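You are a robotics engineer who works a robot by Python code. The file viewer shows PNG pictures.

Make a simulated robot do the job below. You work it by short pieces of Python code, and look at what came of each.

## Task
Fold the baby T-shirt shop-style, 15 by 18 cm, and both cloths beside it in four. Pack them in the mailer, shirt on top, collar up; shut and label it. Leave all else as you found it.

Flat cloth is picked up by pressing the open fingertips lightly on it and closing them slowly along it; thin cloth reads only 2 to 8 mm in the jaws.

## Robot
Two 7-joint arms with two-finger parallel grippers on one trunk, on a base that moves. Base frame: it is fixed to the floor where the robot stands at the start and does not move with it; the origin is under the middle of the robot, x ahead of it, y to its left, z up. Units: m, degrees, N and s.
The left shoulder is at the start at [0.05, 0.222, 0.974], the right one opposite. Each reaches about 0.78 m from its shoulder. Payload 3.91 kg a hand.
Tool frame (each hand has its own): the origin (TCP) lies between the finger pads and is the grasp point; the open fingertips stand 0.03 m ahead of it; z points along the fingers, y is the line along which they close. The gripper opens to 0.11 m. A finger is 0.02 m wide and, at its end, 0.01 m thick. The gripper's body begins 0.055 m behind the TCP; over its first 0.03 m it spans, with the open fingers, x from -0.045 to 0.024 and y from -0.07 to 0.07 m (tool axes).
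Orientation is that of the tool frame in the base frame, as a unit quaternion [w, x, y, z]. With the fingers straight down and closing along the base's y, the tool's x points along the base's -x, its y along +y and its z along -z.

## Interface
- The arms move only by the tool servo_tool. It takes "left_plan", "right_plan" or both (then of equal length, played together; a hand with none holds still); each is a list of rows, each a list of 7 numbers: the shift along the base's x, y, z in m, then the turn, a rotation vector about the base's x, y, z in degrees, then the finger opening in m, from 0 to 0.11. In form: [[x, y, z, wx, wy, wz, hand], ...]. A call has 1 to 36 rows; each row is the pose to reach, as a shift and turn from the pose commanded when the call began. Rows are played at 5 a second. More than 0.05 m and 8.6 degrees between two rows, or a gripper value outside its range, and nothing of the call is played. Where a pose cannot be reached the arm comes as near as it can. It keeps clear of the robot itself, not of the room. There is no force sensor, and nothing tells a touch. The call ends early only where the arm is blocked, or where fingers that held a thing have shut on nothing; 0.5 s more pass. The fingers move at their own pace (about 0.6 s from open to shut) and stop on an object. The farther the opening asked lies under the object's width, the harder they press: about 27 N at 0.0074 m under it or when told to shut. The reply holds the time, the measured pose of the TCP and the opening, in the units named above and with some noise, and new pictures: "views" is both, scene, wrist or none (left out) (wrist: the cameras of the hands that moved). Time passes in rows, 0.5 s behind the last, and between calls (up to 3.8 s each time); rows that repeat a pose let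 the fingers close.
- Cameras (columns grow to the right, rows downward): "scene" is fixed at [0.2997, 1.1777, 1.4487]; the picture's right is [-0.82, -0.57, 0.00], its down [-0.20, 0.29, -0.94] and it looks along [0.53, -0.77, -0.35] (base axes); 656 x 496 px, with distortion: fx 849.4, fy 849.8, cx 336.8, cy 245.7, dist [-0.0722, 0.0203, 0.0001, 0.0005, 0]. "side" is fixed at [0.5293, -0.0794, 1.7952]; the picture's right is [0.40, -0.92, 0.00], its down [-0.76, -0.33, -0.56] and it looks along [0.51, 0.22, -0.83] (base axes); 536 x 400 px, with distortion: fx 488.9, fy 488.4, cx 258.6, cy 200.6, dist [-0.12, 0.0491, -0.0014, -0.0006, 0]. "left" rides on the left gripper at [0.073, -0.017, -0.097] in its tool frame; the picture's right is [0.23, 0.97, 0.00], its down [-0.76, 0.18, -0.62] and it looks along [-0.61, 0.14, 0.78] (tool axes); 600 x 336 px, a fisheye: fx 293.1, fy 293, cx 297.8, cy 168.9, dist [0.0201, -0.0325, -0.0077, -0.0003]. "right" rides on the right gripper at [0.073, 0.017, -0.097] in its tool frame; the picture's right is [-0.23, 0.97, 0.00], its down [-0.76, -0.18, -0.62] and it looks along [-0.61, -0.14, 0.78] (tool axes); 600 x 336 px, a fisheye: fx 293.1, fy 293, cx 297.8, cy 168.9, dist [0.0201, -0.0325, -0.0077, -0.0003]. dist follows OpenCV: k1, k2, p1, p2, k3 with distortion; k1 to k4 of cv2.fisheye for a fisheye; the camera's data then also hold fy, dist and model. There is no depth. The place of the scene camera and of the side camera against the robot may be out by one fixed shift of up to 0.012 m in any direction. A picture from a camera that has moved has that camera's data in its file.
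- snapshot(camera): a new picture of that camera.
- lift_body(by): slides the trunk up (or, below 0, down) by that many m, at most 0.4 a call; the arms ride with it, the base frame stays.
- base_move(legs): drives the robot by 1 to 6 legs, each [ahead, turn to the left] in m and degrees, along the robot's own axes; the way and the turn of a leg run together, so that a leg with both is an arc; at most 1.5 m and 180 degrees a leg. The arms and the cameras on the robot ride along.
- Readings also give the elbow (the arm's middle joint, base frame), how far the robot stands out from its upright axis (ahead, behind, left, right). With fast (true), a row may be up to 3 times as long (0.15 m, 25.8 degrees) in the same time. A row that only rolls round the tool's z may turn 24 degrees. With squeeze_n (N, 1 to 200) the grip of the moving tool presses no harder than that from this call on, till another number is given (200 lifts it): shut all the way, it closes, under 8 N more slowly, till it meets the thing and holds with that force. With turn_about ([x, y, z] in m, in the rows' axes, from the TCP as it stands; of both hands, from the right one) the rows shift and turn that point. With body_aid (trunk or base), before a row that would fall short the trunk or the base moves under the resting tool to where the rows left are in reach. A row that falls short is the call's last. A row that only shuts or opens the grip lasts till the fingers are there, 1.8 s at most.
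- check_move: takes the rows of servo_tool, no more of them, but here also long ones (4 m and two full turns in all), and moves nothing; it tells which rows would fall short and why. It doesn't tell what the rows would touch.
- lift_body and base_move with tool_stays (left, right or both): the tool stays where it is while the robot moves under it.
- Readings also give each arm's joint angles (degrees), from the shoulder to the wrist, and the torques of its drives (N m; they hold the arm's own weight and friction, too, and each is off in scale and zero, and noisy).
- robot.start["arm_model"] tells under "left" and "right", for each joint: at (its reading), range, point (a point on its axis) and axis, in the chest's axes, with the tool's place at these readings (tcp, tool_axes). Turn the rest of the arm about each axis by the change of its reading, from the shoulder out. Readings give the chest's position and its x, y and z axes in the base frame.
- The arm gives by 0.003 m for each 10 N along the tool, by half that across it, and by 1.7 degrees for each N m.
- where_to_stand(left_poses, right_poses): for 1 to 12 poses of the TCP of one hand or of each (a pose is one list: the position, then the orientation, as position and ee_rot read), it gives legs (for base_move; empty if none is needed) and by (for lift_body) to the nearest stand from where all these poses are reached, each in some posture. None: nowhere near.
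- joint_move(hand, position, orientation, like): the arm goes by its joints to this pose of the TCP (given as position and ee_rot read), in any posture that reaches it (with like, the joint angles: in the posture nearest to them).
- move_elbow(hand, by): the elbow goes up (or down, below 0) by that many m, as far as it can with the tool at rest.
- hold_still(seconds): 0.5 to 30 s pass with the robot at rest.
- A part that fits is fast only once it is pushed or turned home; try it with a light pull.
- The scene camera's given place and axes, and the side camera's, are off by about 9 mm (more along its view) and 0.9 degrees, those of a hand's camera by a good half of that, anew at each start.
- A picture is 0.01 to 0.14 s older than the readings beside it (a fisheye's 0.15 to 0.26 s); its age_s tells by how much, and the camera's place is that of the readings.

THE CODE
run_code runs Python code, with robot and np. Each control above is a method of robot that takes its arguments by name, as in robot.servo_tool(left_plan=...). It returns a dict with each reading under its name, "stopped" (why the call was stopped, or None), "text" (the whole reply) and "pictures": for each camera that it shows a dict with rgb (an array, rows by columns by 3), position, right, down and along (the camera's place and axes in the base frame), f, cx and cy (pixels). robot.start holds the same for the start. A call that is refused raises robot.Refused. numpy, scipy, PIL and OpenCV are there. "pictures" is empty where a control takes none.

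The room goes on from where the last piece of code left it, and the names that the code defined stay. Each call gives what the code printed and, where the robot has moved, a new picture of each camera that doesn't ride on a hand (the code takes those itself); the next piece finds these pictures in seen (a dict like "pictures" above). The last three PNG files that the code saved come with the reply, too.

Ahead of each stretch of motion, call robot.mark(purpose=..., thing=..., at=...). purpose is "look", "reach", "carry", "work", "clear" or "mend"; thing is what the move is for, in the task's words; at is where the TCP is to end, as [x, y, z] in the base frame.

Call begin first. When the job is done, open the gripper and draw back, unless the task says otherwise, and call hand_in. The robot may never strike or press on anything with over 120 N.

Request:
begin()

```text
The code runs in /workdir/runs/start0.
t: 0.0
left_position: [0.4158, 0.2585, 1.011]
left_ee_rot: [0.003, 0.001, 1.0, -0.002]
left_grip_width: 0.11
left_joint angles: [144.2, 46.3, -121.8, 93.2, 125.2, -98.8, 39.3]
left_joint torques: [6.69, -3.96, 2.34, -2.95, 0.25, -0.07, -0.11]
left_elbow: [0.186, 0.426, 1.144]
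right_position: [0.3948, -0.0831, 0.9792]
right_ee_rot: [0.0, 0.0, 1.0, 0.0]
right_grip_width: 0.11
right_joint angles: [123.1, 27.8, -94.5, 96.4, -59.7, 97.6, -110.5]
right_joint torques: [6.83, 0.61, 2.99, -1.44, -0.22, 0.1, 0.02]
right_elbow: [0.279, -0.343, 1.121]
trunk travel left (down, up): [-0.216, 0.267]
robot x, y, heading: [-0.0019, -0.0026, 0.2]
stands out: [0.46, 0.29, 0.5, 0.4]
chest position: [0.0, 0.0, 0.9735]
chest axes: [[1.0, 0.0, 0.0], [0.0, 1.0, 0.0], [0.0, 0.0, 1.0]]
at 0 s; pictures: scene, side
```

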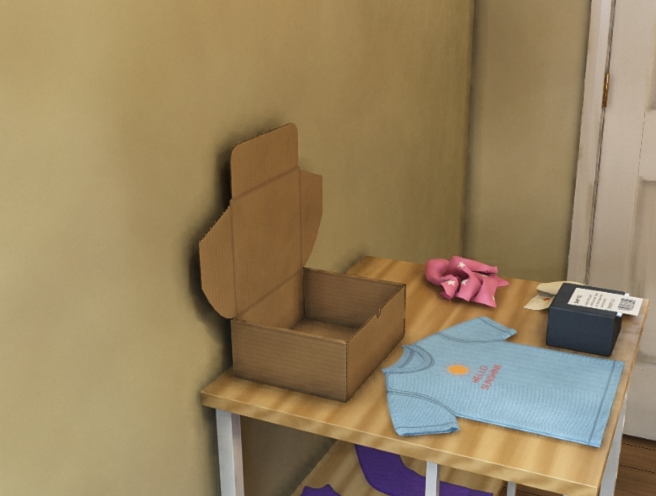

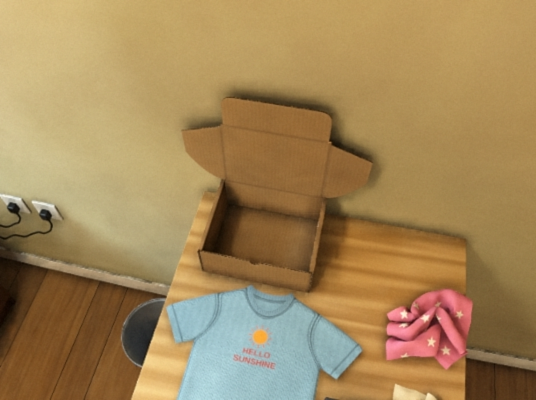

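```python
import pprint
for k,v in robot.start.items():
    if k!='pictures': print(k, v if k!='text' else '...')
from PIL import Image
for k,p in robot.start['pictures'].items():
    print(k,{a:b for a,b in p.items() if a!='rgb'})
    im=Image.fromarray(p['rgb']); im.resize((im.width*2,im.height*2),Image.LANCZOS).save(f'start_{k}.png')
print([m for m in dir(robot) if not m.startswith('_')])
```

```text
stopped None
text ...
t 0.0
left_position [0.4158, 0.2585, 1.011]
left_ee_rot [0.003, 0.001, 1.0, -0.002]
left_grip_width 0.11
left_joint angles [144.2, 46.3, -121.8, 93.2, 125.2, -98.8, 39.3]
left_joint torques [6.69, -3.96, 2.34, -2.95, 0.25, -0.07, -0.11]
left_elbow [0.186, 0.426, 1.144]
right_position [0.3948, -0.0831, 0.9792]
right_ee_rot [0.0, 0.0, 1.0, 0.0]
right_grip_width 0.11
right_joint angles [123.1, 27.8, -94.5, 96.4, -59.7, 97.6, -110.5]
right_joint torques [6.83, 0.61, 2.99, -1.44, -0.22, 0.1, 0.02]
right_elbow [0.279, -0.343, 1.121]
trunk travel left (down, up) [-0.216, 0.267]
robot x, y, heading [-0.0019, -0.0026, 0.2]
stands out [0.46, 0.29, 0.5, 0.4]
chest position [0.0, 0.0, 0.9735]
chest axes [[1.0, 0.0, 0.0], [0.0, 1.0, 0.0], [0.0, 0.0, 1.0]]
arm_model {'left': {'at': [144.22, 46.3, -121.84, 93.22, 125.2, -98.76, 39.3], 'range': [[-66.0, 170.0], [-23.0, 147.0], [-147.0, 147.0], [2.0, 144.0], [-164.0, 164.0], [-115.0, 115.0], [-172.0, 172.0]], 'point': [[0.05, 0.1578, 0.0], [0.05, 0.2222, 0.0], [0.0861, 0.2868, 0.05], [0.1859, 0.4257, 0.1706], [0.2652, 0.3817, 0.1965], [0.4147, 0.259, 0.2275], [0.415, 0.2589, 0.1725]], 'axis': [[0.0, -1.0, 0.0], [-0.8113, 0.0, 0.5847], [-0.4039, -0.723, -0.5604], [0.4661, 0.3645, -0.8062], [-0.7632, 0.6265, -0.158], [-0.6344, -0.773, -0.0013], [-0.0053, 0.0026, 1.0]], 'slides': [False, False, False, False, False, False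, False], 'tcp': [0.4157, 0.2585, 0.0375], 'tool_axes': [[-1.0, 0.0012, -0.0053], [0.0012, 1.0, -0.0026], [0.0053, -0.0026, -1.0]]}, 'right': {'at': [123.09, 27.77, -94.51, 96.42, -59.66, 97.61, -110.49], 'range': [[-66.0, 170.0], [-23.0, 147.0], [-147.0, 147.0], [2.0, 144.0], [-164.0, 164.0], [-115.0, 115.0], [-172.0, 172.0]], 'point': [[0.05, -0.1578, 0.0], [0.05, -0.2222, 0.0], [0.1162, -0.2638, 0.0431], [0.2793, -0.3432, 0.1475], [0.3269, -0.2649, 0.1698], [0.3947, -0.0831, 0.1957], [0.3948, -0.0831, 0.1407]], 'axis': [[0.0, -1.0, 0.0], [0.546, 0.0, -0.8378], [0.7413, -0.4659, 0.4831], [-0.5136, 0.0695, 0.8552], [0.3464, 0.9287, 0.1326], [-0.9369, 0.3496, -0.0004], [0.0004, -0.0001, -1.0]], 'slides': [False, False, False, False, False, False, False], 'tcp': [0.3948, -0.0831, 0.0057], 'tool_axes': [[-1.0, -0.0004, -0.0004], [-0.0004, 1.0, -0.0001], [0.0004, -0.0001, -1.0]]}}
scene {'position': array([0.2997, 1.1777, 1.4487]), 'right': array([-0.8227, -0.5684,  0.    ]), 'down': array([-0.1973,  0.2856, -0.9378]), 'along': array([ 0.5331, -0.7716, -0.3471]), 'f': 849.4, 'cx': 336.8, 'cy': 245.7, 'fy': 849.8, 'dist': array([-0.0722,  0.0203,  0.0001,  0.0005,  0.    ]), 'model': 'radial', 'age_s': 0.067}
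right {'position': array([ 0.3219, -0.0662,  1.0756]), 'right': array([0.2263, 0.974 , 0.    ]), 'down': array([ 0.7617, -0.1769,  0.6232]), 'along': array([ 0.6071, -0.141 , -0.782 ]), 'f': 293.1, 'cx': 297.8, 'cy': 168.9, 'fy': 293.0, 'dist': array([ 0.0201, -0.0325, -0.0077, -0.0003]), 'model': 'fisheye', 'age_s': 0.197}
left {'position': array([0.3415, 0.2408, 1.1079]), 'right': array([-0.2265,  0.974 , -0.0037]), 'down': array([0.7586, 0.1787, 0.6266]), 'along': array([ 0.611 ,  0.1391, -0.7793]), 'f': 293.1, 'cx': 297.8, 'cy': 168.9, 'fy': 293.0, 'dist': array([ 0.0201, -0.0325, -0.0077, -0.0003]), 'model': 'fisheye', 'age_s': 0.197}
side {'position': array([ 0.5293, -0.0794,  1.7952]), 'right': array([ 0.3964, -0.9181,  0.    ]), 'down': array([-0.7611, -0.3287, -0.5591]), 'along': array([ 0.5133,  0.2217, -0.8291]), 'f': 488.9, 'cx': 258.6, 'cy': 200.6, 'fy': 488.4, 'dist': array([-0.12  ,  0.0491, -0.0014, -0.0006,  0.    ]), 'model': 'radial', 'age_s': 0.116}
['Refused', 'start']
at 0 s; pictures: start_right.png, start_left.png, start_side.png
```

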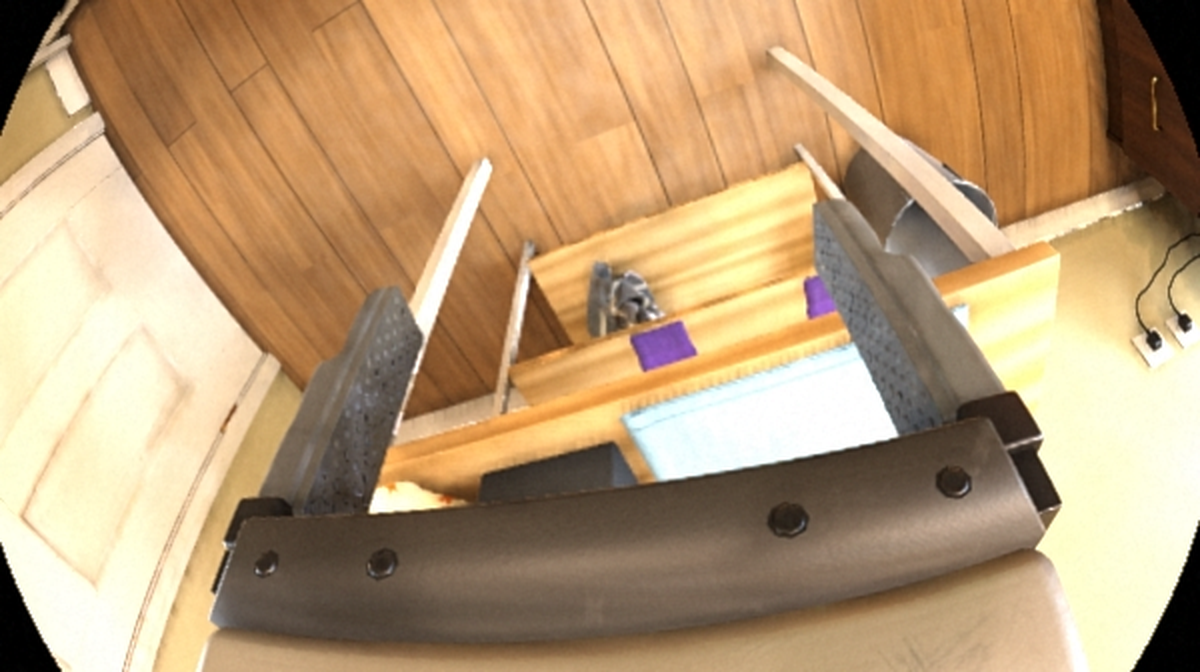

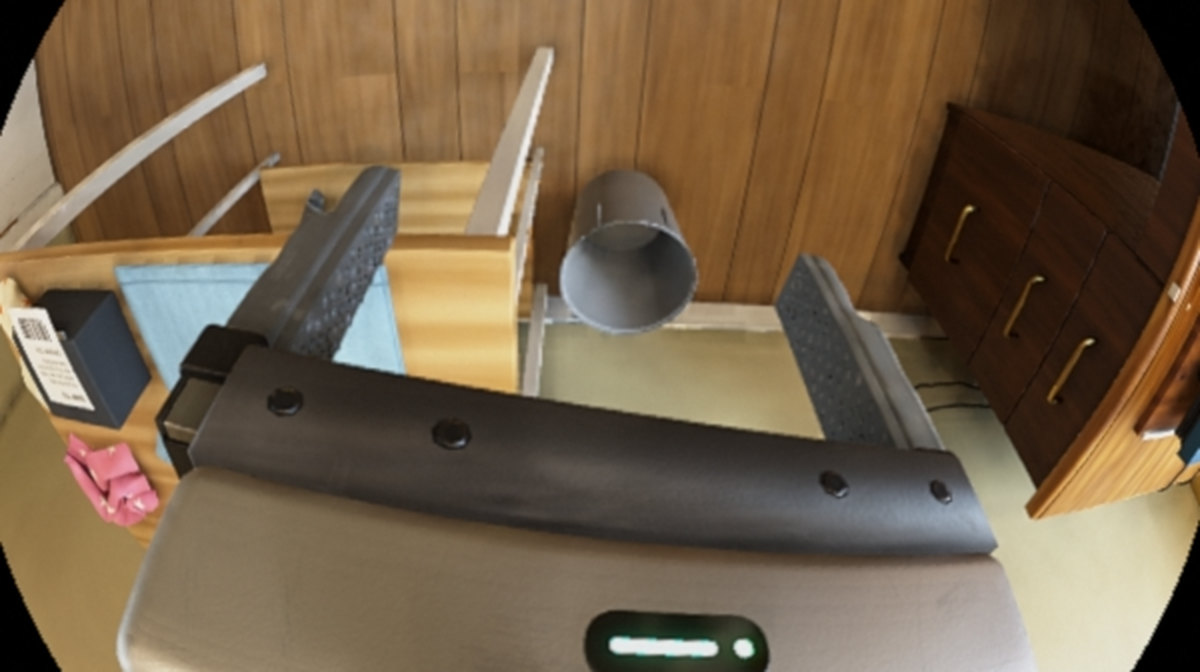

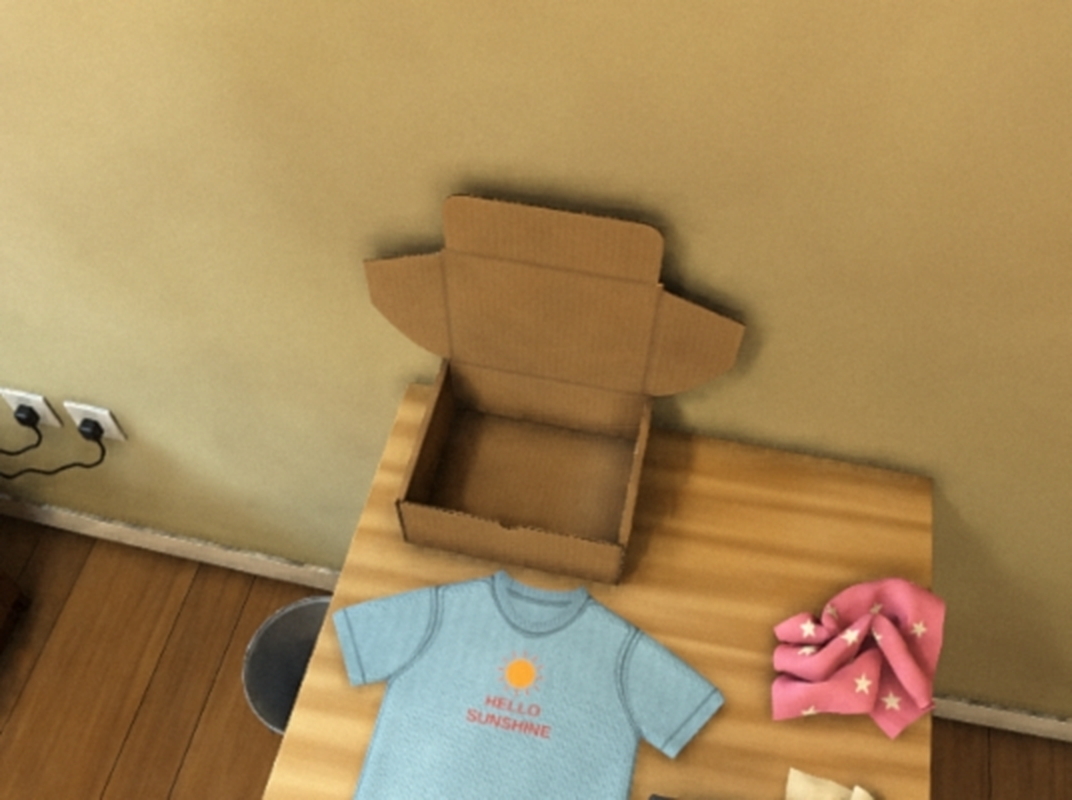

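View /workdir/runs/start0/start_scene.png

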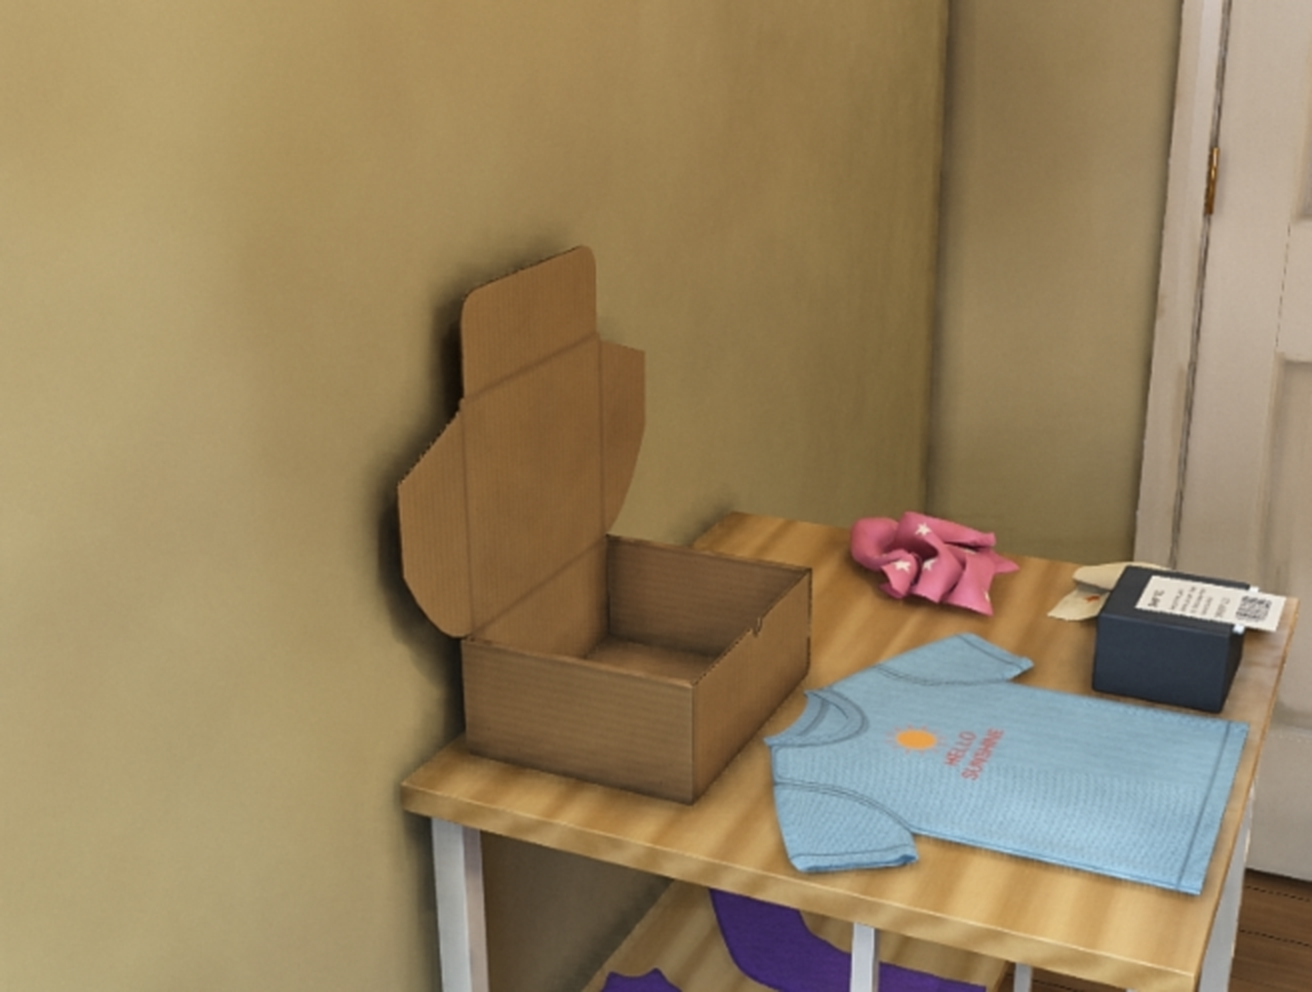

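```python
src = r'''
import numpy as np, cv2
from PIL import Image, ImageDraw
from scipy.spatial.transform import Rotation as Rot
np.set_printoptions(precision=4,suppress=True,linewidth=150)
def camK(p): return np.array([[p['f'],0,p['cx']],[0,p.get('fy',p['f']),p['cy']],[0,0,1.]])
def camR(p): return np.array([p['right'],p['down'],p['along']],float)
def ray(p,uv):
    uv=np.array(uv,float).reshape(-1,1,2)
    if p['model']=='fisheye':
        x=(uv[:,0,0]-p['cx'])/p['f']; y=(uv[:,0,1]-p['cy'])/p['fy']
        td=np.hypot(x,y); t=td.copy(); k=p['dist']
        for i in range(30):
            f=t*(1+k[0]*t**2+k[1]*t**4+k[2]*t**6+k[3]*t**8)-td
            df=1+3*k[0]*t**2+5*k[1]*t**4+7*k[2]*t**6+9*k[3]*t**8
            t=t-f/np.maximum(df,0.1)
        s=np.sin(t)/np.maximum(td,1e-9)
        d=np.c_[x*s,y*s,np.cos(t)]
    else:
        n=cv2.undistortPointsIter(uv,camK(p),np.array(p['dist'],float),None,None,(cv2.TERM_CRITERIA_COUNT,50,0)).reshape(-1,2)
        d=np.c_[n,np.ones(len(n))]
    d=d@camR(p); return d/np.linalg.norm(d,axis=1,keepdims=True)
def proj(p,P):
    P=np.array(P,float).reshape(-1,3); c=(P-p['position'])@camR(p).T
    if p['model']=='fisheye':
        r=np.hypot(c[:,0],c[:,1]); t=np.arctan2(r,c[:,2]); k=p['dist']
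        tc=np.minimum(t,1.35)
        td=tc*(1+k[0]*tc**2+k[1]*tc**4+k[2]*tc**6+k[3]*tc**8)+(t-tc)*10
        return np.c_[p['cx']+p['f']*td*c[:,0]/np.maximum(r,1e-9),p['cy']+p['fy']*td*c[:,1]/np.maximum(r,1e-9)]
    x=c[:,0]/c[:,2]; y=c[:,1]/c[:,2]; k1,k2,p1,p2,k3=p['dist']; r2=x*x+y*y
    f=1+k1*r2+k2*r2**2+k3*r2**3
    xd=x*f+2*p1*x*y+p2*(r2+2*x*x); yd=y*f+p1*(r2+2*y*y)+2*p2*x*y
    return np.c_[p['cx']+p['f']*xd,p['cy']+p['fy']*yd]
def onz(p,uv,z):
    d=ray(p,uv); o=np.array(p['position']); t=(z-o[2])/d[:,2]
    r=o+d*t[:,None]
    return r[0] if len(r)==1 else r
def tri(obs):
    A=np.zeros((3,3)); b=np.zeros(3); L=[]
    for p,uv in obs:
        d=ray(p,uv)[0]; M=np.eye(3)-np.outer(d,d); A+=M; b+=M@p['position']; L.append((M,p['position']))
    X=np.linalg.solve(A,b)
    return X,np.array([np.linalg.norm(M@(X-o)) for M,o in L])
def crop(p,box,s,name,grid=0,pts=None):
    rgb=p['rgb'] if isinstance(p,dict) else p
    im=Image.fromarray(rgb).crop(box); im=im.resize((int(im.width*s),int(im.height*s)),Image.BICUBIC)
    d=ImageDraw.Draw(im)
    if grid:
        for u in range((box[0]//grid+1)*grid,box[2],grid):
            x=(u-box[0]+.5)*s; d.line([(x,0),(x,8)],fill=(255,255,0)); d.text((x+2,8),str(u),fill=(255,255,0))
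            for v in range((box[1]//grid+1)*grid,box[3],grid):
                y=(v-box[1]+.5)*s; d.ellipse([x-1,y-1,x+1,y+1],fill=(255,255,0))
        for v in range((box[1]//grid+1)*grid,box[3],grid):
            y=(v-box[1]+.5)*s; d.line([(0,y),(8,y)],fill=(255,255,0)); d.text((10,y-5),str(v),fill=(255,255,0))
    if pts is not None:
        for u,v in pts:
            x=(u-box[0]+.5)*s; y=(v-box[1]+.5)*s; d.ellipse([x-3,y-3,x+3,y+3],outline=(255,0,0))
    im.save(name); return im
def ortho(p,z,xr,yr,res=0.001,name=None,grid=0.05,pts=None):
    # top view: up = +x, left = +y
    xs=np.arange(xr[1],xr[0],-res); ys=np.arange(yr[1],yr[0],-res)
    Y,X=np.meshgrid(ys,xs); P=np.c_[X.ravel(),Y.ravel(),np.full(X.size,z)]
    uv=proj(p,P).astype(np.float32).reshape(X.shape+(2,))
    o=cv2.remap(p['rgb'],uv[...,0],uv[...,1],cv2.INTER_CUBIC)
    im=Image.fromarray(o); d=ImageDraw.Draw(im)
    if grid:
        gx=np.arange(np.ceil(xr[0]/grid),np.floor(xr[1]/grid)+1)*grid; gy=np.arange(np.ceil(yr[0]/grid),np.floor(yr[1]/grid)+1)*grid
        for x in gx:
            v=(xr[1]-x)/res; d.text((2,v-5),'%.2f'%x,fill=(255,255,0))
            for y in gy:
                u=(yr[1]-y)/res; d.line([(u-3,v),(u+3,v)],fill=(0,0,0)); d.line([(u,v-3),(u,v+3)],fill=(0,0,0))
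        for y in gy: d.text(((yr[1]-y)/res-12,2),'%.2f'%y,fill=(255,255,0))
    if pts is not None:
        for q in pts:
            u=(yr[1]-q[1])/res; v=(xr[1]-q[0])/res; d.ellipse([u-4,v-4,u+4,v+4],outline=(255,0,0))
    if name: im.save(name)
    return im
'''
open('/workdir/helpers.py','w').write(src); exec(src)
S0=robot.start['pictures']
crop(S0['scene'],(180,230,656,496),3,'a.png',grid=20)
crop(S0['side'],(130,150,500,400),4,'b.png',grid=20)
```

```text
at 0 s; pictures: a.png, b.png
```

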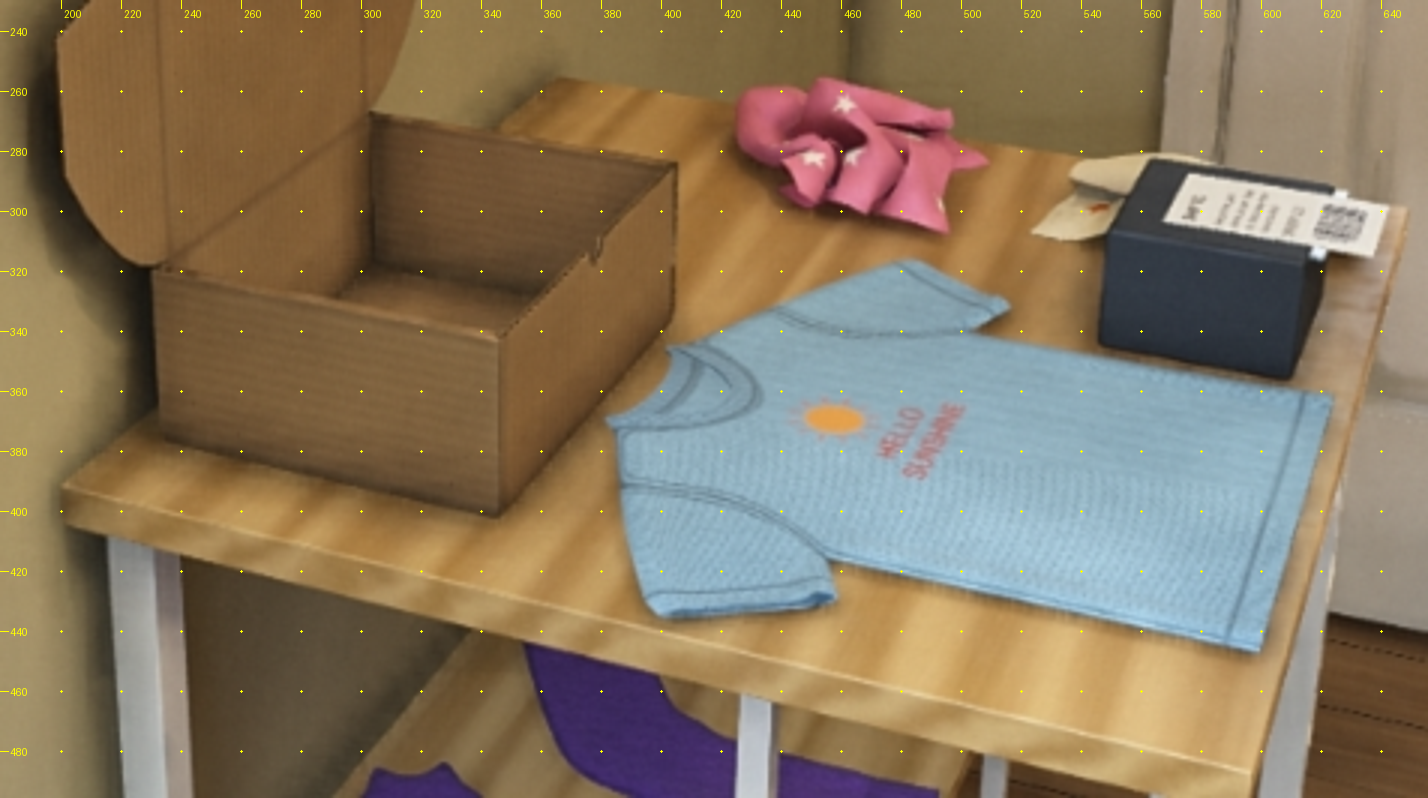

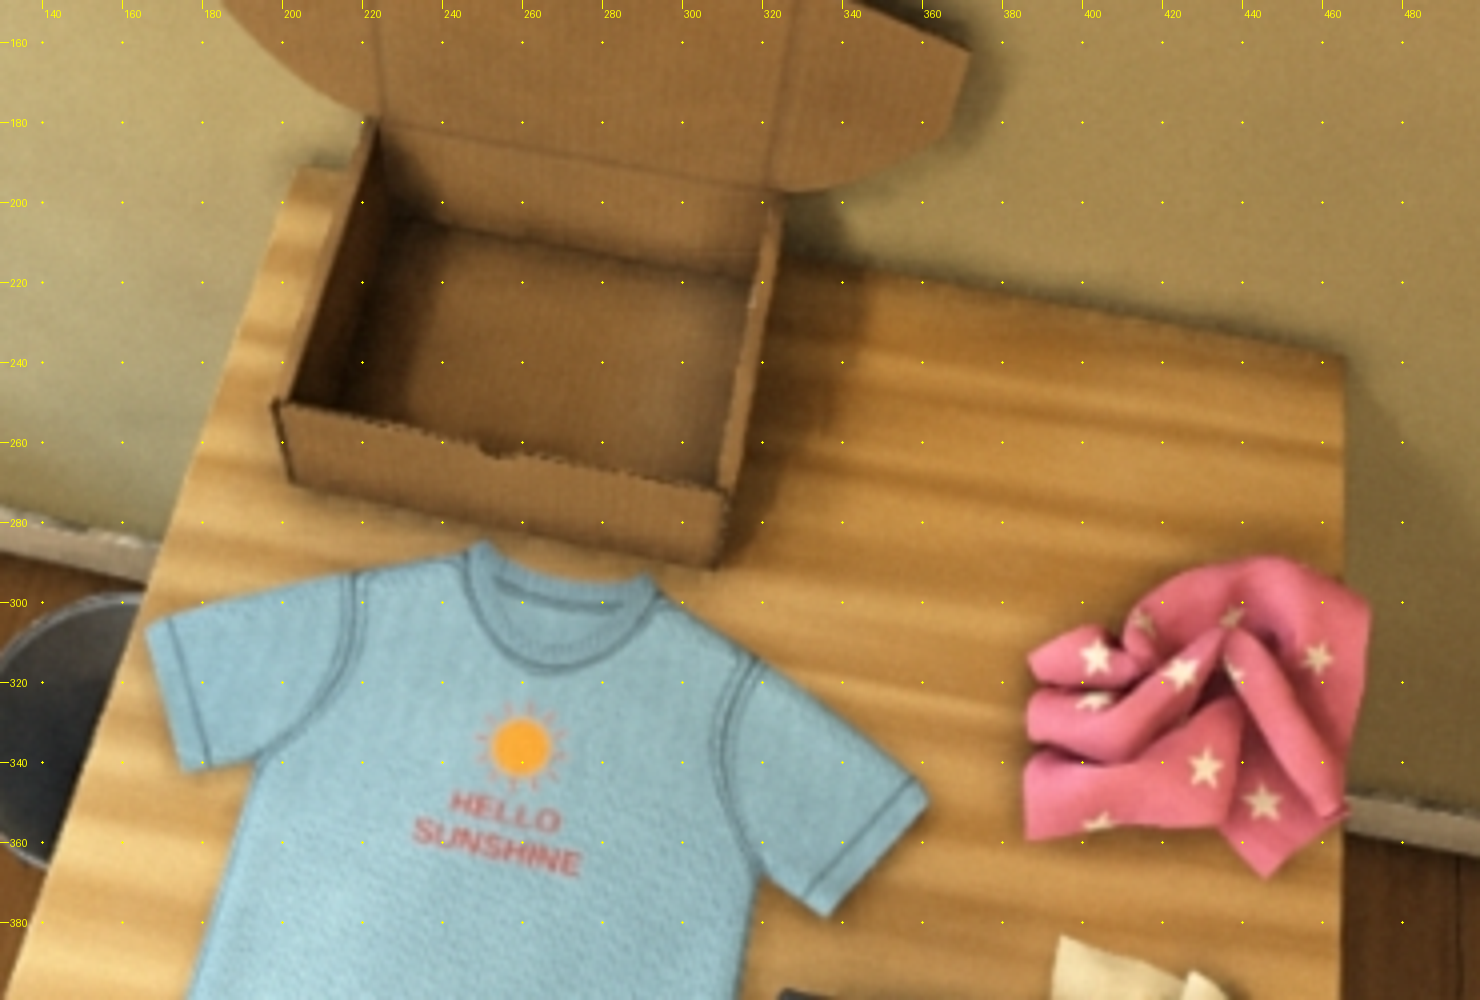

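```python
def snap(cam,n=1):
    ps=[robot.snapshot(camera=cam)['pictures'][cam] for i in range(n)]
    p=dict(ps[-1]); p['rgb']=np.mean([q['rgb'].astype(float) for q in ps],0).round().astype(np.uint8); return p
A={c:snap(c,4) for c in ['scene','side','left','right']}
for c in A: print(c,{a:b for a,b in A[c].items() if a!='rgb'})
def c1(x,y): return (180+x/3-.5,230+y/3-.5)
def c2(x,y): return (130+x/4-.5,150+y/4-.5)
pairs={'tabFL':(c1(62,485),c2(297,168)),'tabFR':(c1(562,78),c2(1346,357)),'sun':(c1(834,419),c2(521,747)),
'boxNLb':(c1(499,517),c2(293,483)),'boxNLt':(c1(499,338),c2(273,400)),'boxNRt':(c1(677,163),c2(735,493)),'boxNRb':(c1(673,320),c2(719,570)),
'slL1':(c1(661,617),c2(145,628)),'slL2':(c1(838,600),c2(184,772)),'slR1':(c1(912,260),c2(930,800)),'slR2':(c1(1011,306),c2(828,917)),
'colL':(c1(606,420),c2(482,541)),'colR':(c1(668,347),c2(648,573)),'pink':(c1(948,233),c2(1027,840)),'pink2':(c1(990,160),c2(1267,878)),'cream':(c1(1031,232),c2(1062,935))}
for k,(a,b) in pairs.items(): print(k,*tri([(A['scene'],a),(A['side'],b)]))
crop(A['left'],(0,60,300,300),5,'a.png',grid=20)
crop(A['right'],(160,60,560,280),4,'b.png',grid=20)
```

```text
scene {'position': array([0.2997, 1.1777, 1.4487]), 'right': array([-0.8227, -0.5684,  0.    ]), 'down': array([-0.1973,  0.2856, -0.9378]), 'along': array([ 0.5331, -0.7716, -0.3471]), 'f': 849.4, 'cx': 336.8, 'cy': 245.7, 'fy': 849.8, 'dist': array([-0.0722,  0.0203,  0.0001,  0.0005,  0.    ]), 'model': 'radial', 'age_s': 0.067}
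side {'position': array([ 0.5293, -0.0794,  1.7952]), 'right': array([ 0.3964, -0.9181,  0.    ]), 'down': array([-0.7611, -0.3287, -0.5591]), 'along': array([ 0.5133,  0.2217, -0.8291]), 'f': 488.9, 'cx': 258.6, 'cy': 200.6, 'fy': 488.4, 'dist': array([-0.12  ,  0.0491, -0.0014, -0.0006,  0.    ]), 'model': 'radial', 'age_s': 0.116}
left {'position': array([0.3415, 0.2408, 1.1079]), 'right': array([-0.2265,  0.974 , -0.0037]), 'down': array([0.7586, 0.1787, 0.6266]), 'along': array([ 0.611 ,  0.1391, -0.7793]), 'f': 293.1, 'cx': 297.8, 'cy': 168.9, 'fy': 293.0, 'dist': array([ 0.0201, -0.0325, -0.0077, -0.0003]), 'model': 'fisheye', 'age_s': 0.197}
right {'position': array([ 0.3219, -0.0662,  1.0756]), 'right': array([0.2263, 0.974 , 0.    ]), 'down': array([ 0.7617, -0.1769,  0.6232]), 'along': array([ 0.6071, -0.141 , -0.782 ]), 'f': 293.1, 'cx': 297.8, 'cy': 168.9, 'fy': 293.0, 'dist': array([ 0.0201, -0.0325, -0.0077, -0.0003]), 'model': 'fisheye', 'age_s': 0.197}
tabFL [1.1382 0.3371 0.77  ] [0.0037 0.0037]
tabFR [ 1.2558 -0.318   0.7713] [0.0042 0.0042]
sun [0.8385 0.0516 0.7772] [0.0012 0.0012]
boxNLb [0.9332 0.2355 0.7731] [0.0006 0.0006]
boxNLt [0.9328 0.2362 0.8753] [0.001 0.001]
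boxNRt [ 0.9768 -0.0094  0.8748] [0.0013 0.0013]
boxNRb [ 0.977  -0.0099  0.7737] [0.0018 0.0018]
slL1 [0.8184 0.2697 0.7745] [0.0009 0.0009]
slL2 [0.7546 0.2105 0.7757] [0.001 0.001]
slR1 [ 0.894  -0.1592  0.7778] [0.0029 0.0029]
slR2 [ 0.8147 -0.129   0.7799] [0.0027 0.0027]
colL [0.9417 0.1199 0.7751] [0.0003 0.0003]
colR [0.959  0.0261 0.776 ] [0.0015 0.0015]
pink [ 0.894  -0.2133  0.7757] [0.0026 0.0026]
pink2 [ 0.9207 -0.3368  0.7774] [0.0035 0.0035]
cream [ 0.8517 -0.244   0.7762] [0.0039 0.0039]
at 0 s; pictures: a.png, b.png
```

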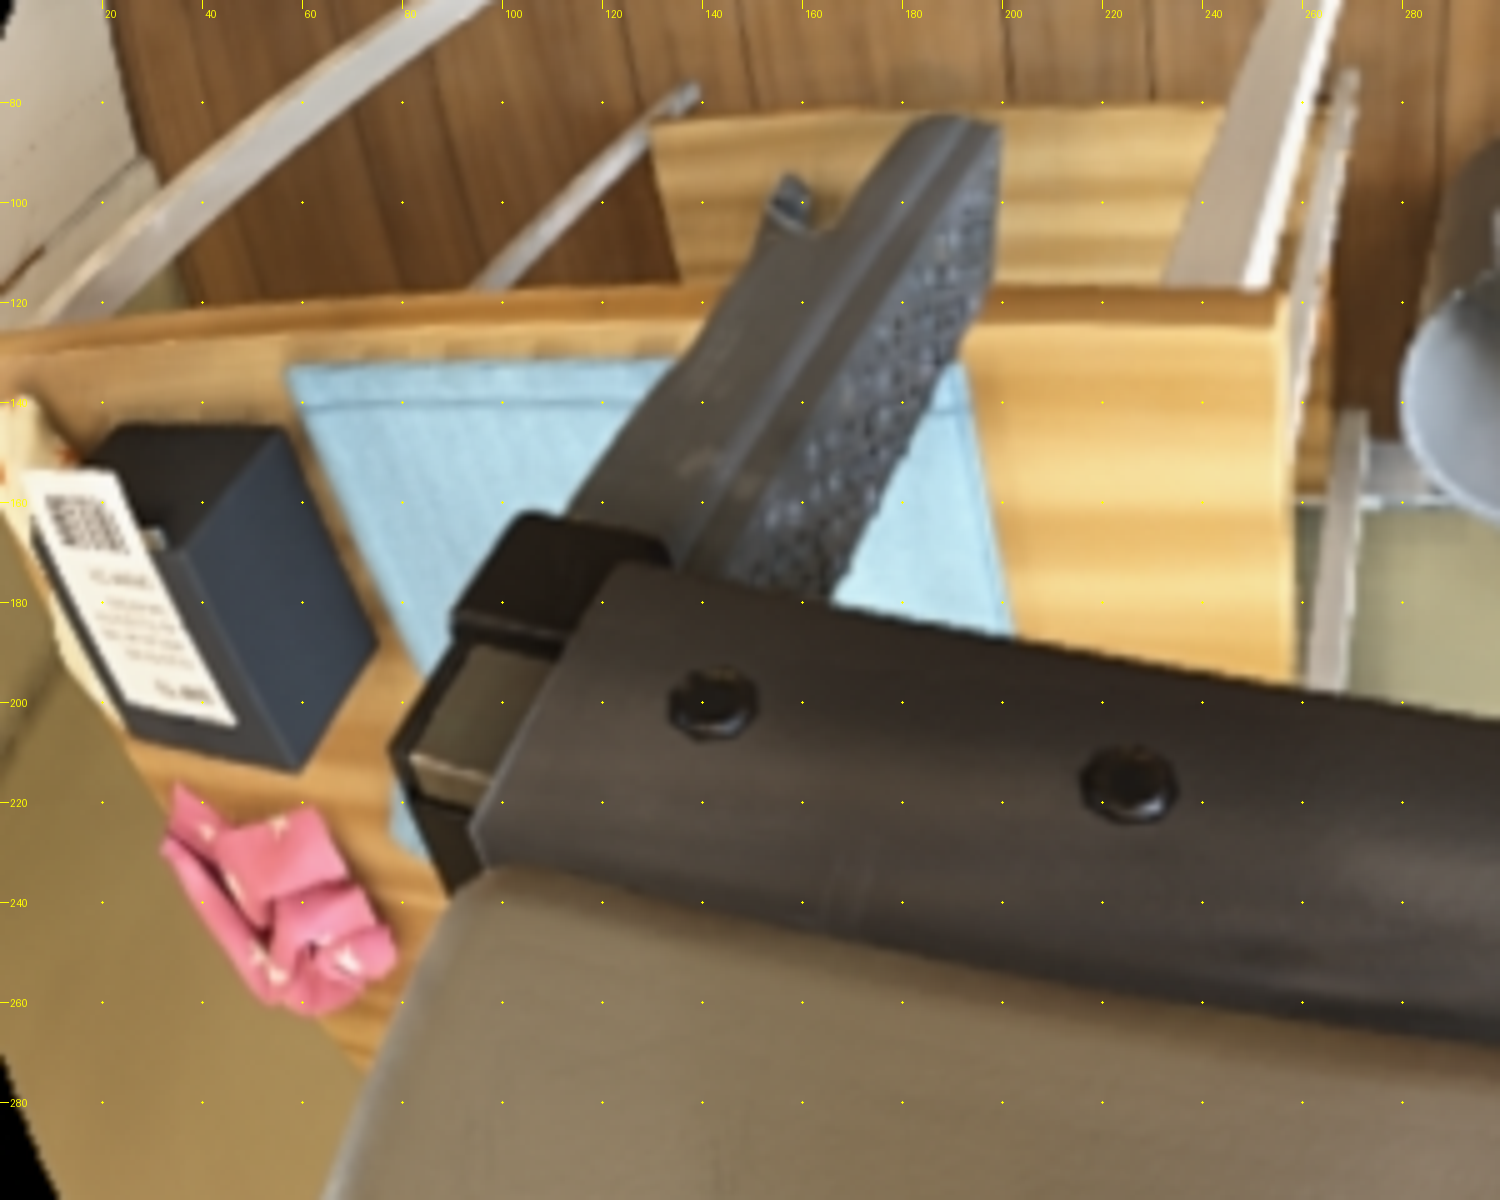

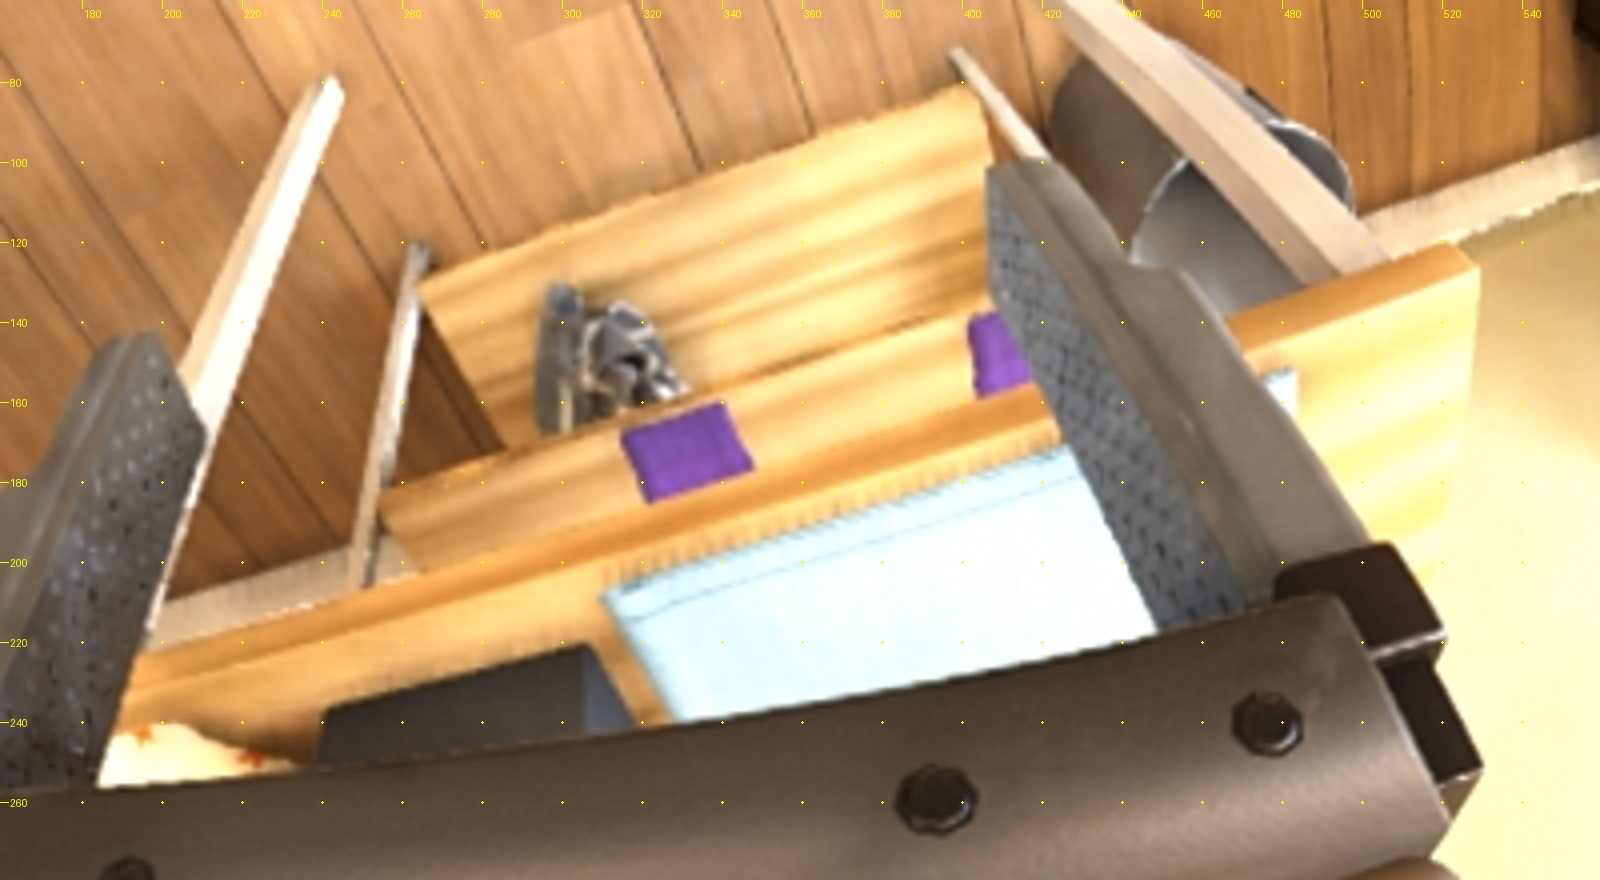

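```python
def c3(x,y): return (0+x/5-.5,60+y/5-.5)
def c4(x,y): return (160+x/4-.5,60+y/4-.5)
for k,obs in {'hemR':[(A['scene'],c1(1333,396)),(A['left'],c3(285,367)),(A['right'],c4(602,594))],
 'hemL':[(A['scene'],c1(1259,652)),(A['left'],c3(963,364)),(A['right'],c4(1296,370))],
 'tabNL':[(A['scene'],c1(1251,772)),(A['left'],c3(1283,327)),(A['right'],c4(1480,268))],
 'dispNLb':[(A['scene'],c1(1292,379)),(A['left'],c3(283,428)),(A['right'],c4(590,645))],
 'dispFLb':[(A['scene'],c1(1099,345)),(A['left'],c3(378,642))],
 'dispFLt':[(A['scene'],c1(1108,230)),(A['left'],c3(298,772))],
 'labNL':[(A['scene'],c1(1373,256)),(A['left'],c3(113,471))],
 'labFL':[(A['scene'],c1(1163,222)),(A['left'],c3(238,724))],
 'labFR':[(A['scene'],c1(1189,173)),(A['left'],c3(131,706))],
 'pink':[(A['scene'],c1(948,233)),(A['left'],c3(315,808)),(A['side'],c2(1027,840))],
 'pink2':[(A['scene'],c1(990,160)),(A['left'],c3(178,786)),(A['side'],c2(1267,878))],
 }.items(): print(k,*tri(obs), [onz(p,u,0.773) for p,u in obs])
print(onz(A['scene'],c1(1409,209),0.772))
a=ortho(A['scene'],0.773,(0.45,1.3),(-0.5,0.4),0.001,'a.png'); b=ortho(A['side'],0.773,(0.45,1.3),(-0.5,0.4),0.001,'b.png')
crop(A['scene'],(500,260,656,370),9,'c.png',grid=20)
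```

```text
hemR [ 0.6162 -0.1162  0.7841] [0.0015 0.0031 0.0043] [array([ 0.6198, -0.1368,  0.773 ]), array([ 0.622 , -0.1242,  0.773 ]), array([ 0.6334, -0.1199,  0.773 ])]
hemL [0.5725 0.1428 0.7797] [0.0042 0.0028 0.0069] [array([0.5708, 0.1362, 0.773 ]), array([0.5741, 0.1424, 0.773 ]), array([0.5872, 0.1488, 0.773 ])]
tabNL [0.5461 0.2292 0.7752] [0.0037 0.0031 0.0068] [array([0.543, 0.229, 0.773]), array([0.5439, 0.2299, 0.773 ]), array([0.5562, 0.2335, 0.773 ])]
dispNLb [ 0.6428 -0.126   0.7836] [0.0023 0.0022 0.0042] [array([ 0.6456, -0.1441,  0.773 ]), array([ 0.6502, -0.1346,  0.773 ]), array([ 0.6605, -0.1302,  0.773 ])]
dispFLb [ 0.7506 -0.1158  0.7755] [0.0011 0.0011] [array([ 0.7533, -0.1226,  0.773 ]), array([ 0.7521, -0.1172,  0.773 ])]
dispFLt [ 0.7516 -0.115   0.8474] [0.0022 0.0022] [array([ 0.8099, -0.2805,  0.773 ]), array([ 0.8637, -0.2121,  0.773 ])]
labNL [ 0.6095 -0.1437  0.8575] [0.002 0.002] [array([ 0.6557, -0.3375,  0.773 ]), array([ 0.6965, -0.2691,  0.773 ])]
labFL [ 0.726  -0.1328  0.8526] [0.0019 0.0019] [array([ 0.785 , -0.3127,  0.773 ]), array([ 0.8417, -0.2452,  0.773 ])]
labFR [ 0.737  -0.2046  0.8554] [0.0016 0.0016] [array([ 0.7993, -0.4009,  0.773 ]), array([ 0.8625, -0.3459,  0.773 ])]
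pink [ 0.8942 -0.2143  0.7731] [0.0024 0.0023 0.0036] [array([ 0.8933, -0.2179,  0.773 ]), array([ 0.8899, -0.212 ,  0.773 ]), array([ 0.8977, -0.2131,  0.773 ])]
pink2 [ 0.9213 -0.3376  0.7748] [0.0036 0.0022 0.004 ] [array([ 0.9206, -0.3453,  0.773 ]), array([ 0.9204, -0.3367,  0.773 ]), array([ 0.9261, -0.3374,  0.773 ])]
[ 0.6578 -0.4272  0.772 ]
at 0 s; pictures: a.png, b.png, c.png
```

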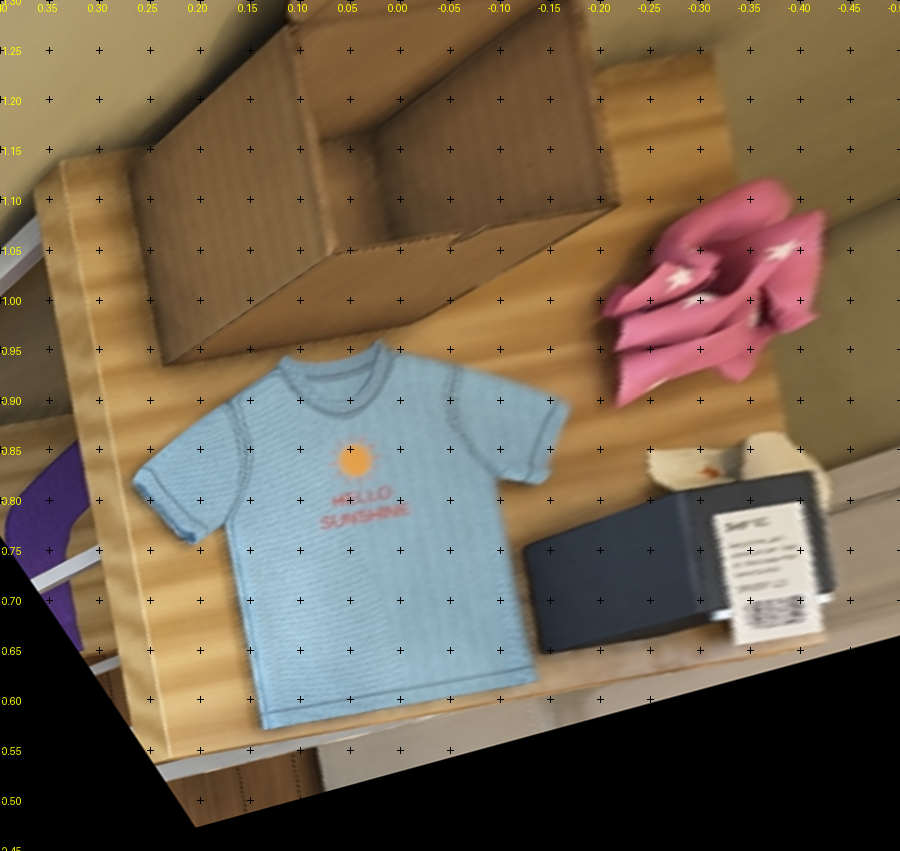

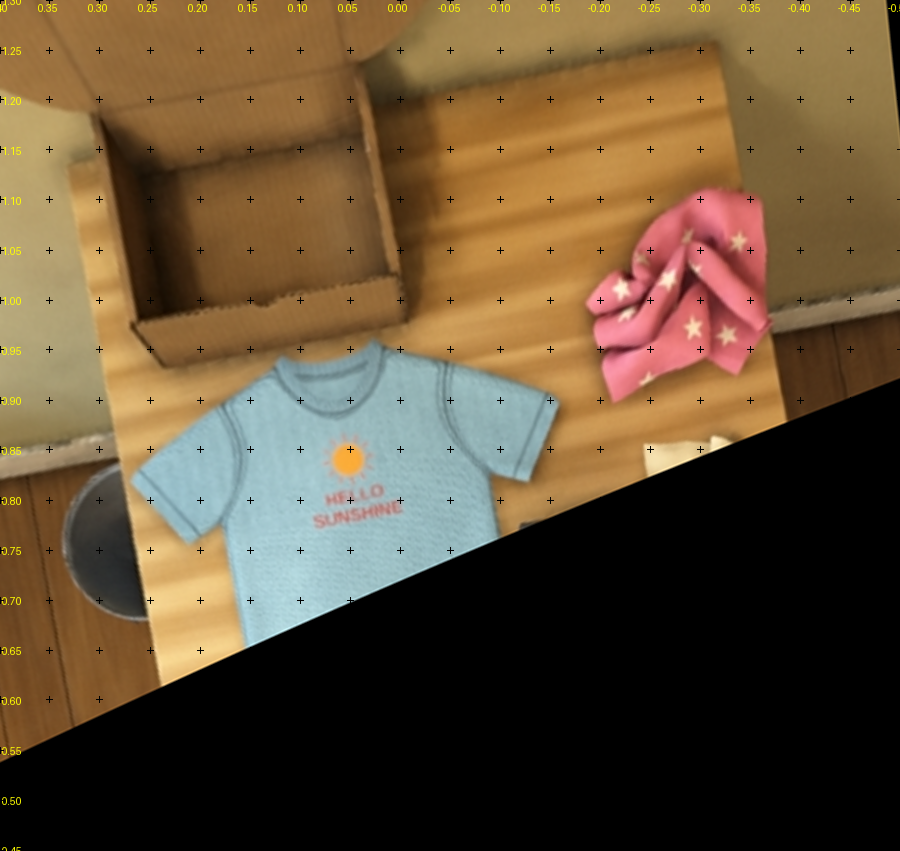

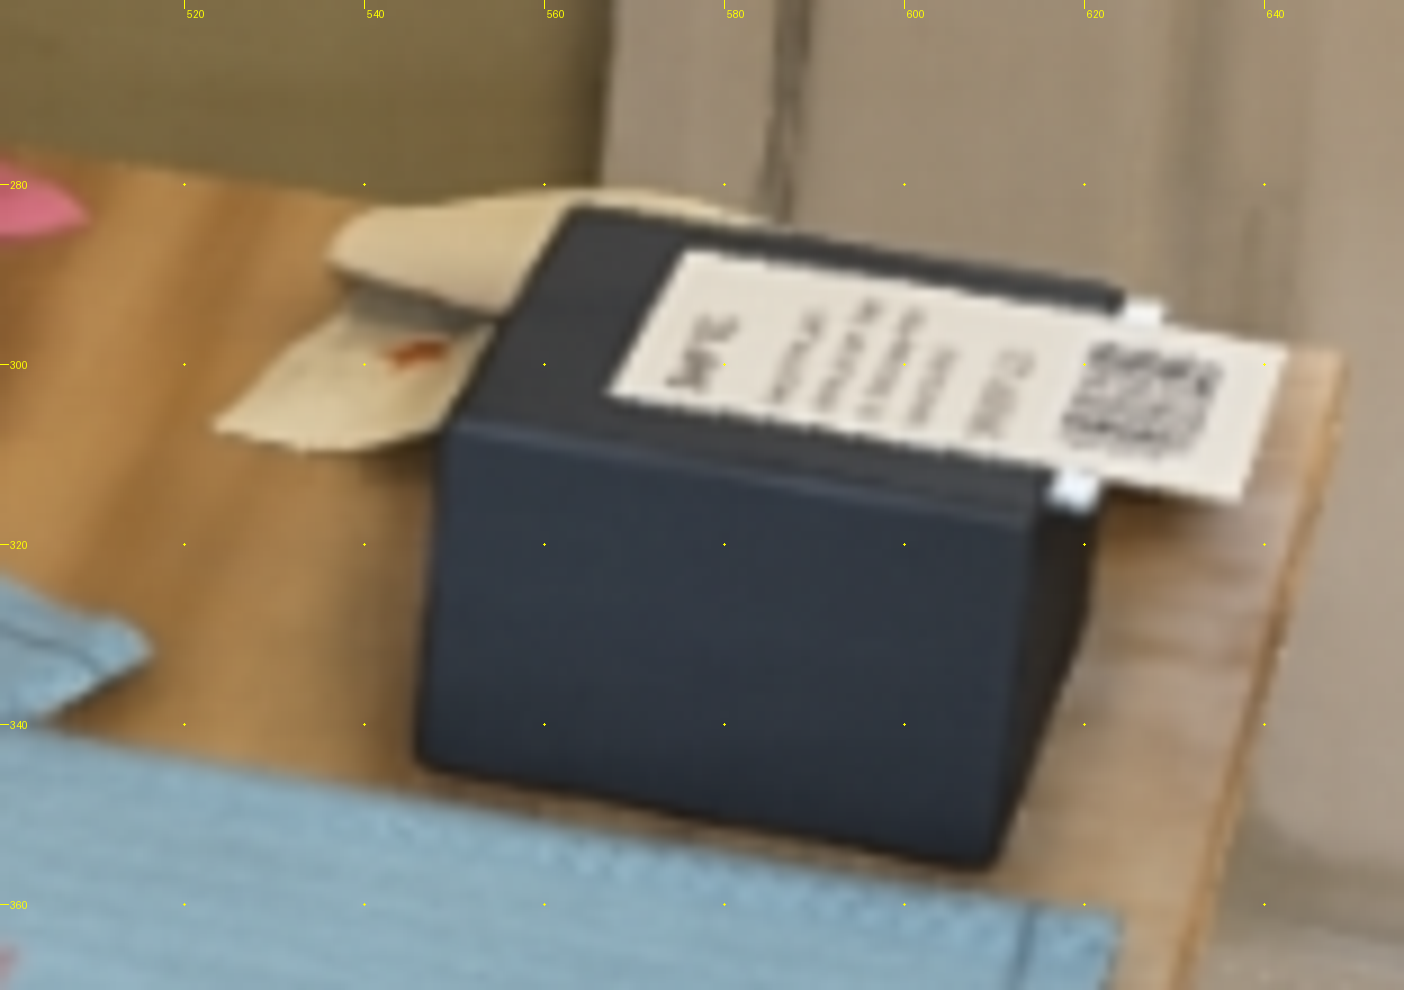

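```python
src2 = r'''
TH=np.radians(10.1); T0=np.array([0.545,0.230,0.0])
RT=Rot.from_euler('z',TH).as_matrix()
def W(p): return np.array(p,float)@RT.T+T0
def T(p): return (np.array(p,float)-T0)@RT
def orthoT(p,z,xr,yr,res=0.001,name=None,grid=0.05,pts=None):
    q=dict(p); q['position']=T(p['position'])
    for k in ['right','down','along']: q[k]=np.array(p[k])@RT
    return ortho(q,z,xr,yr,res,name,grid,pts)
AM=robot.start['arm_model']
def fk(h,q,allpts=False):
    m=AM[h]; R=np.eye(3); t=np.zeros(3); pts=[]; axs=[]
    for i in range(7):
        a=np.array(m['axis'][i]); a=a/np.linalg.norm(a); p=np.array(m['point'][i])
        pts.append(R@p+t); axs.append(R@a)
        Ri=Rot.from_rotvec(a*np.radians(q[i]-m['at'][i])).as_matrix()
        t=R@(p-Ri@p)+t; R=R@Ri
    P=R@np.array(m['tcp'])+t; Rt=R@np.array(m['tool_axes']).T
    return (P,Rt,np.array(pts),np.array(axs)) if allpts else (P,Rt)
def quat(R):
    x,y,z,w=Rot.from_matrix(R).as_quat(); return [w,x,y,z]
def q2R(q): return Rot.from_quat([q[1],q[2],q[3],q[0]]).as_matrix()
RDOWN=np.diag([-1.,1,-1])
def ori(yaw=0,pitch=0,roll=0):
    # table frame. yaw about the vertical first, then lean: pitch>0 fingers point ahead (+X), roll>0 fingers point left (+Y)
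    return Rot.from_rotvec(np.radians([roll,-pitch,0])).as_matrix()@Rot.from_euler('z',yaw,degrees=True).as_matrix()@RDOWN
'''
open('/workdir/helpers2.py','w').write(src2); exec(src2)
a=orthoT(A['scene'],0.773,(-0.05,0.65),(-0.72,0.05),0.001); b=orthoT(A['side'],0.773,(-0.05,0.65),(-0.72,0.05),0.001)
im=Image.new('RGB',(a.width*2,a.height)); im.paste(a,(0,0)); im.paste(b,(a.width,0)); im.save('a.png')
print(fk('left',AM['left']['at']))
for X in [0.3,0.45,0.6,0.8]:
    P=list(W([X,-0.2,0.80]))+quat(RT@ori()); P2=list(W([X,-0.4,0.80]))+quat(RT@ori())
    r=robot.where_to_stand(left_poses=[P],right_poses=[P2]); print(X,r['text'])
crop(A['scene'],(190,110,340,330),5,'b.png',grid=20)
crop(A['side'],(170,85,390,215),6,'c.png',grid=20)
```

```text
(array([0.4157, 0.2585, 0.0375]), array([[-1.    ,  0.0012,  0.0053],
       [ 0.0012,  1.    , -0.0026],
       [-0.0053, -0.0026, -1.    ]]))
0.3 legs: [[0.0, -18.4], [0.4743, 0.0], [0.0, 33.4]]
by: 0.0
0.45 legs: None
by: None
0.6 legs: None
by: None
0.8 legs: None
by: None
at 0 s; pictures: scene, side, a.png, b.png, c.png
```

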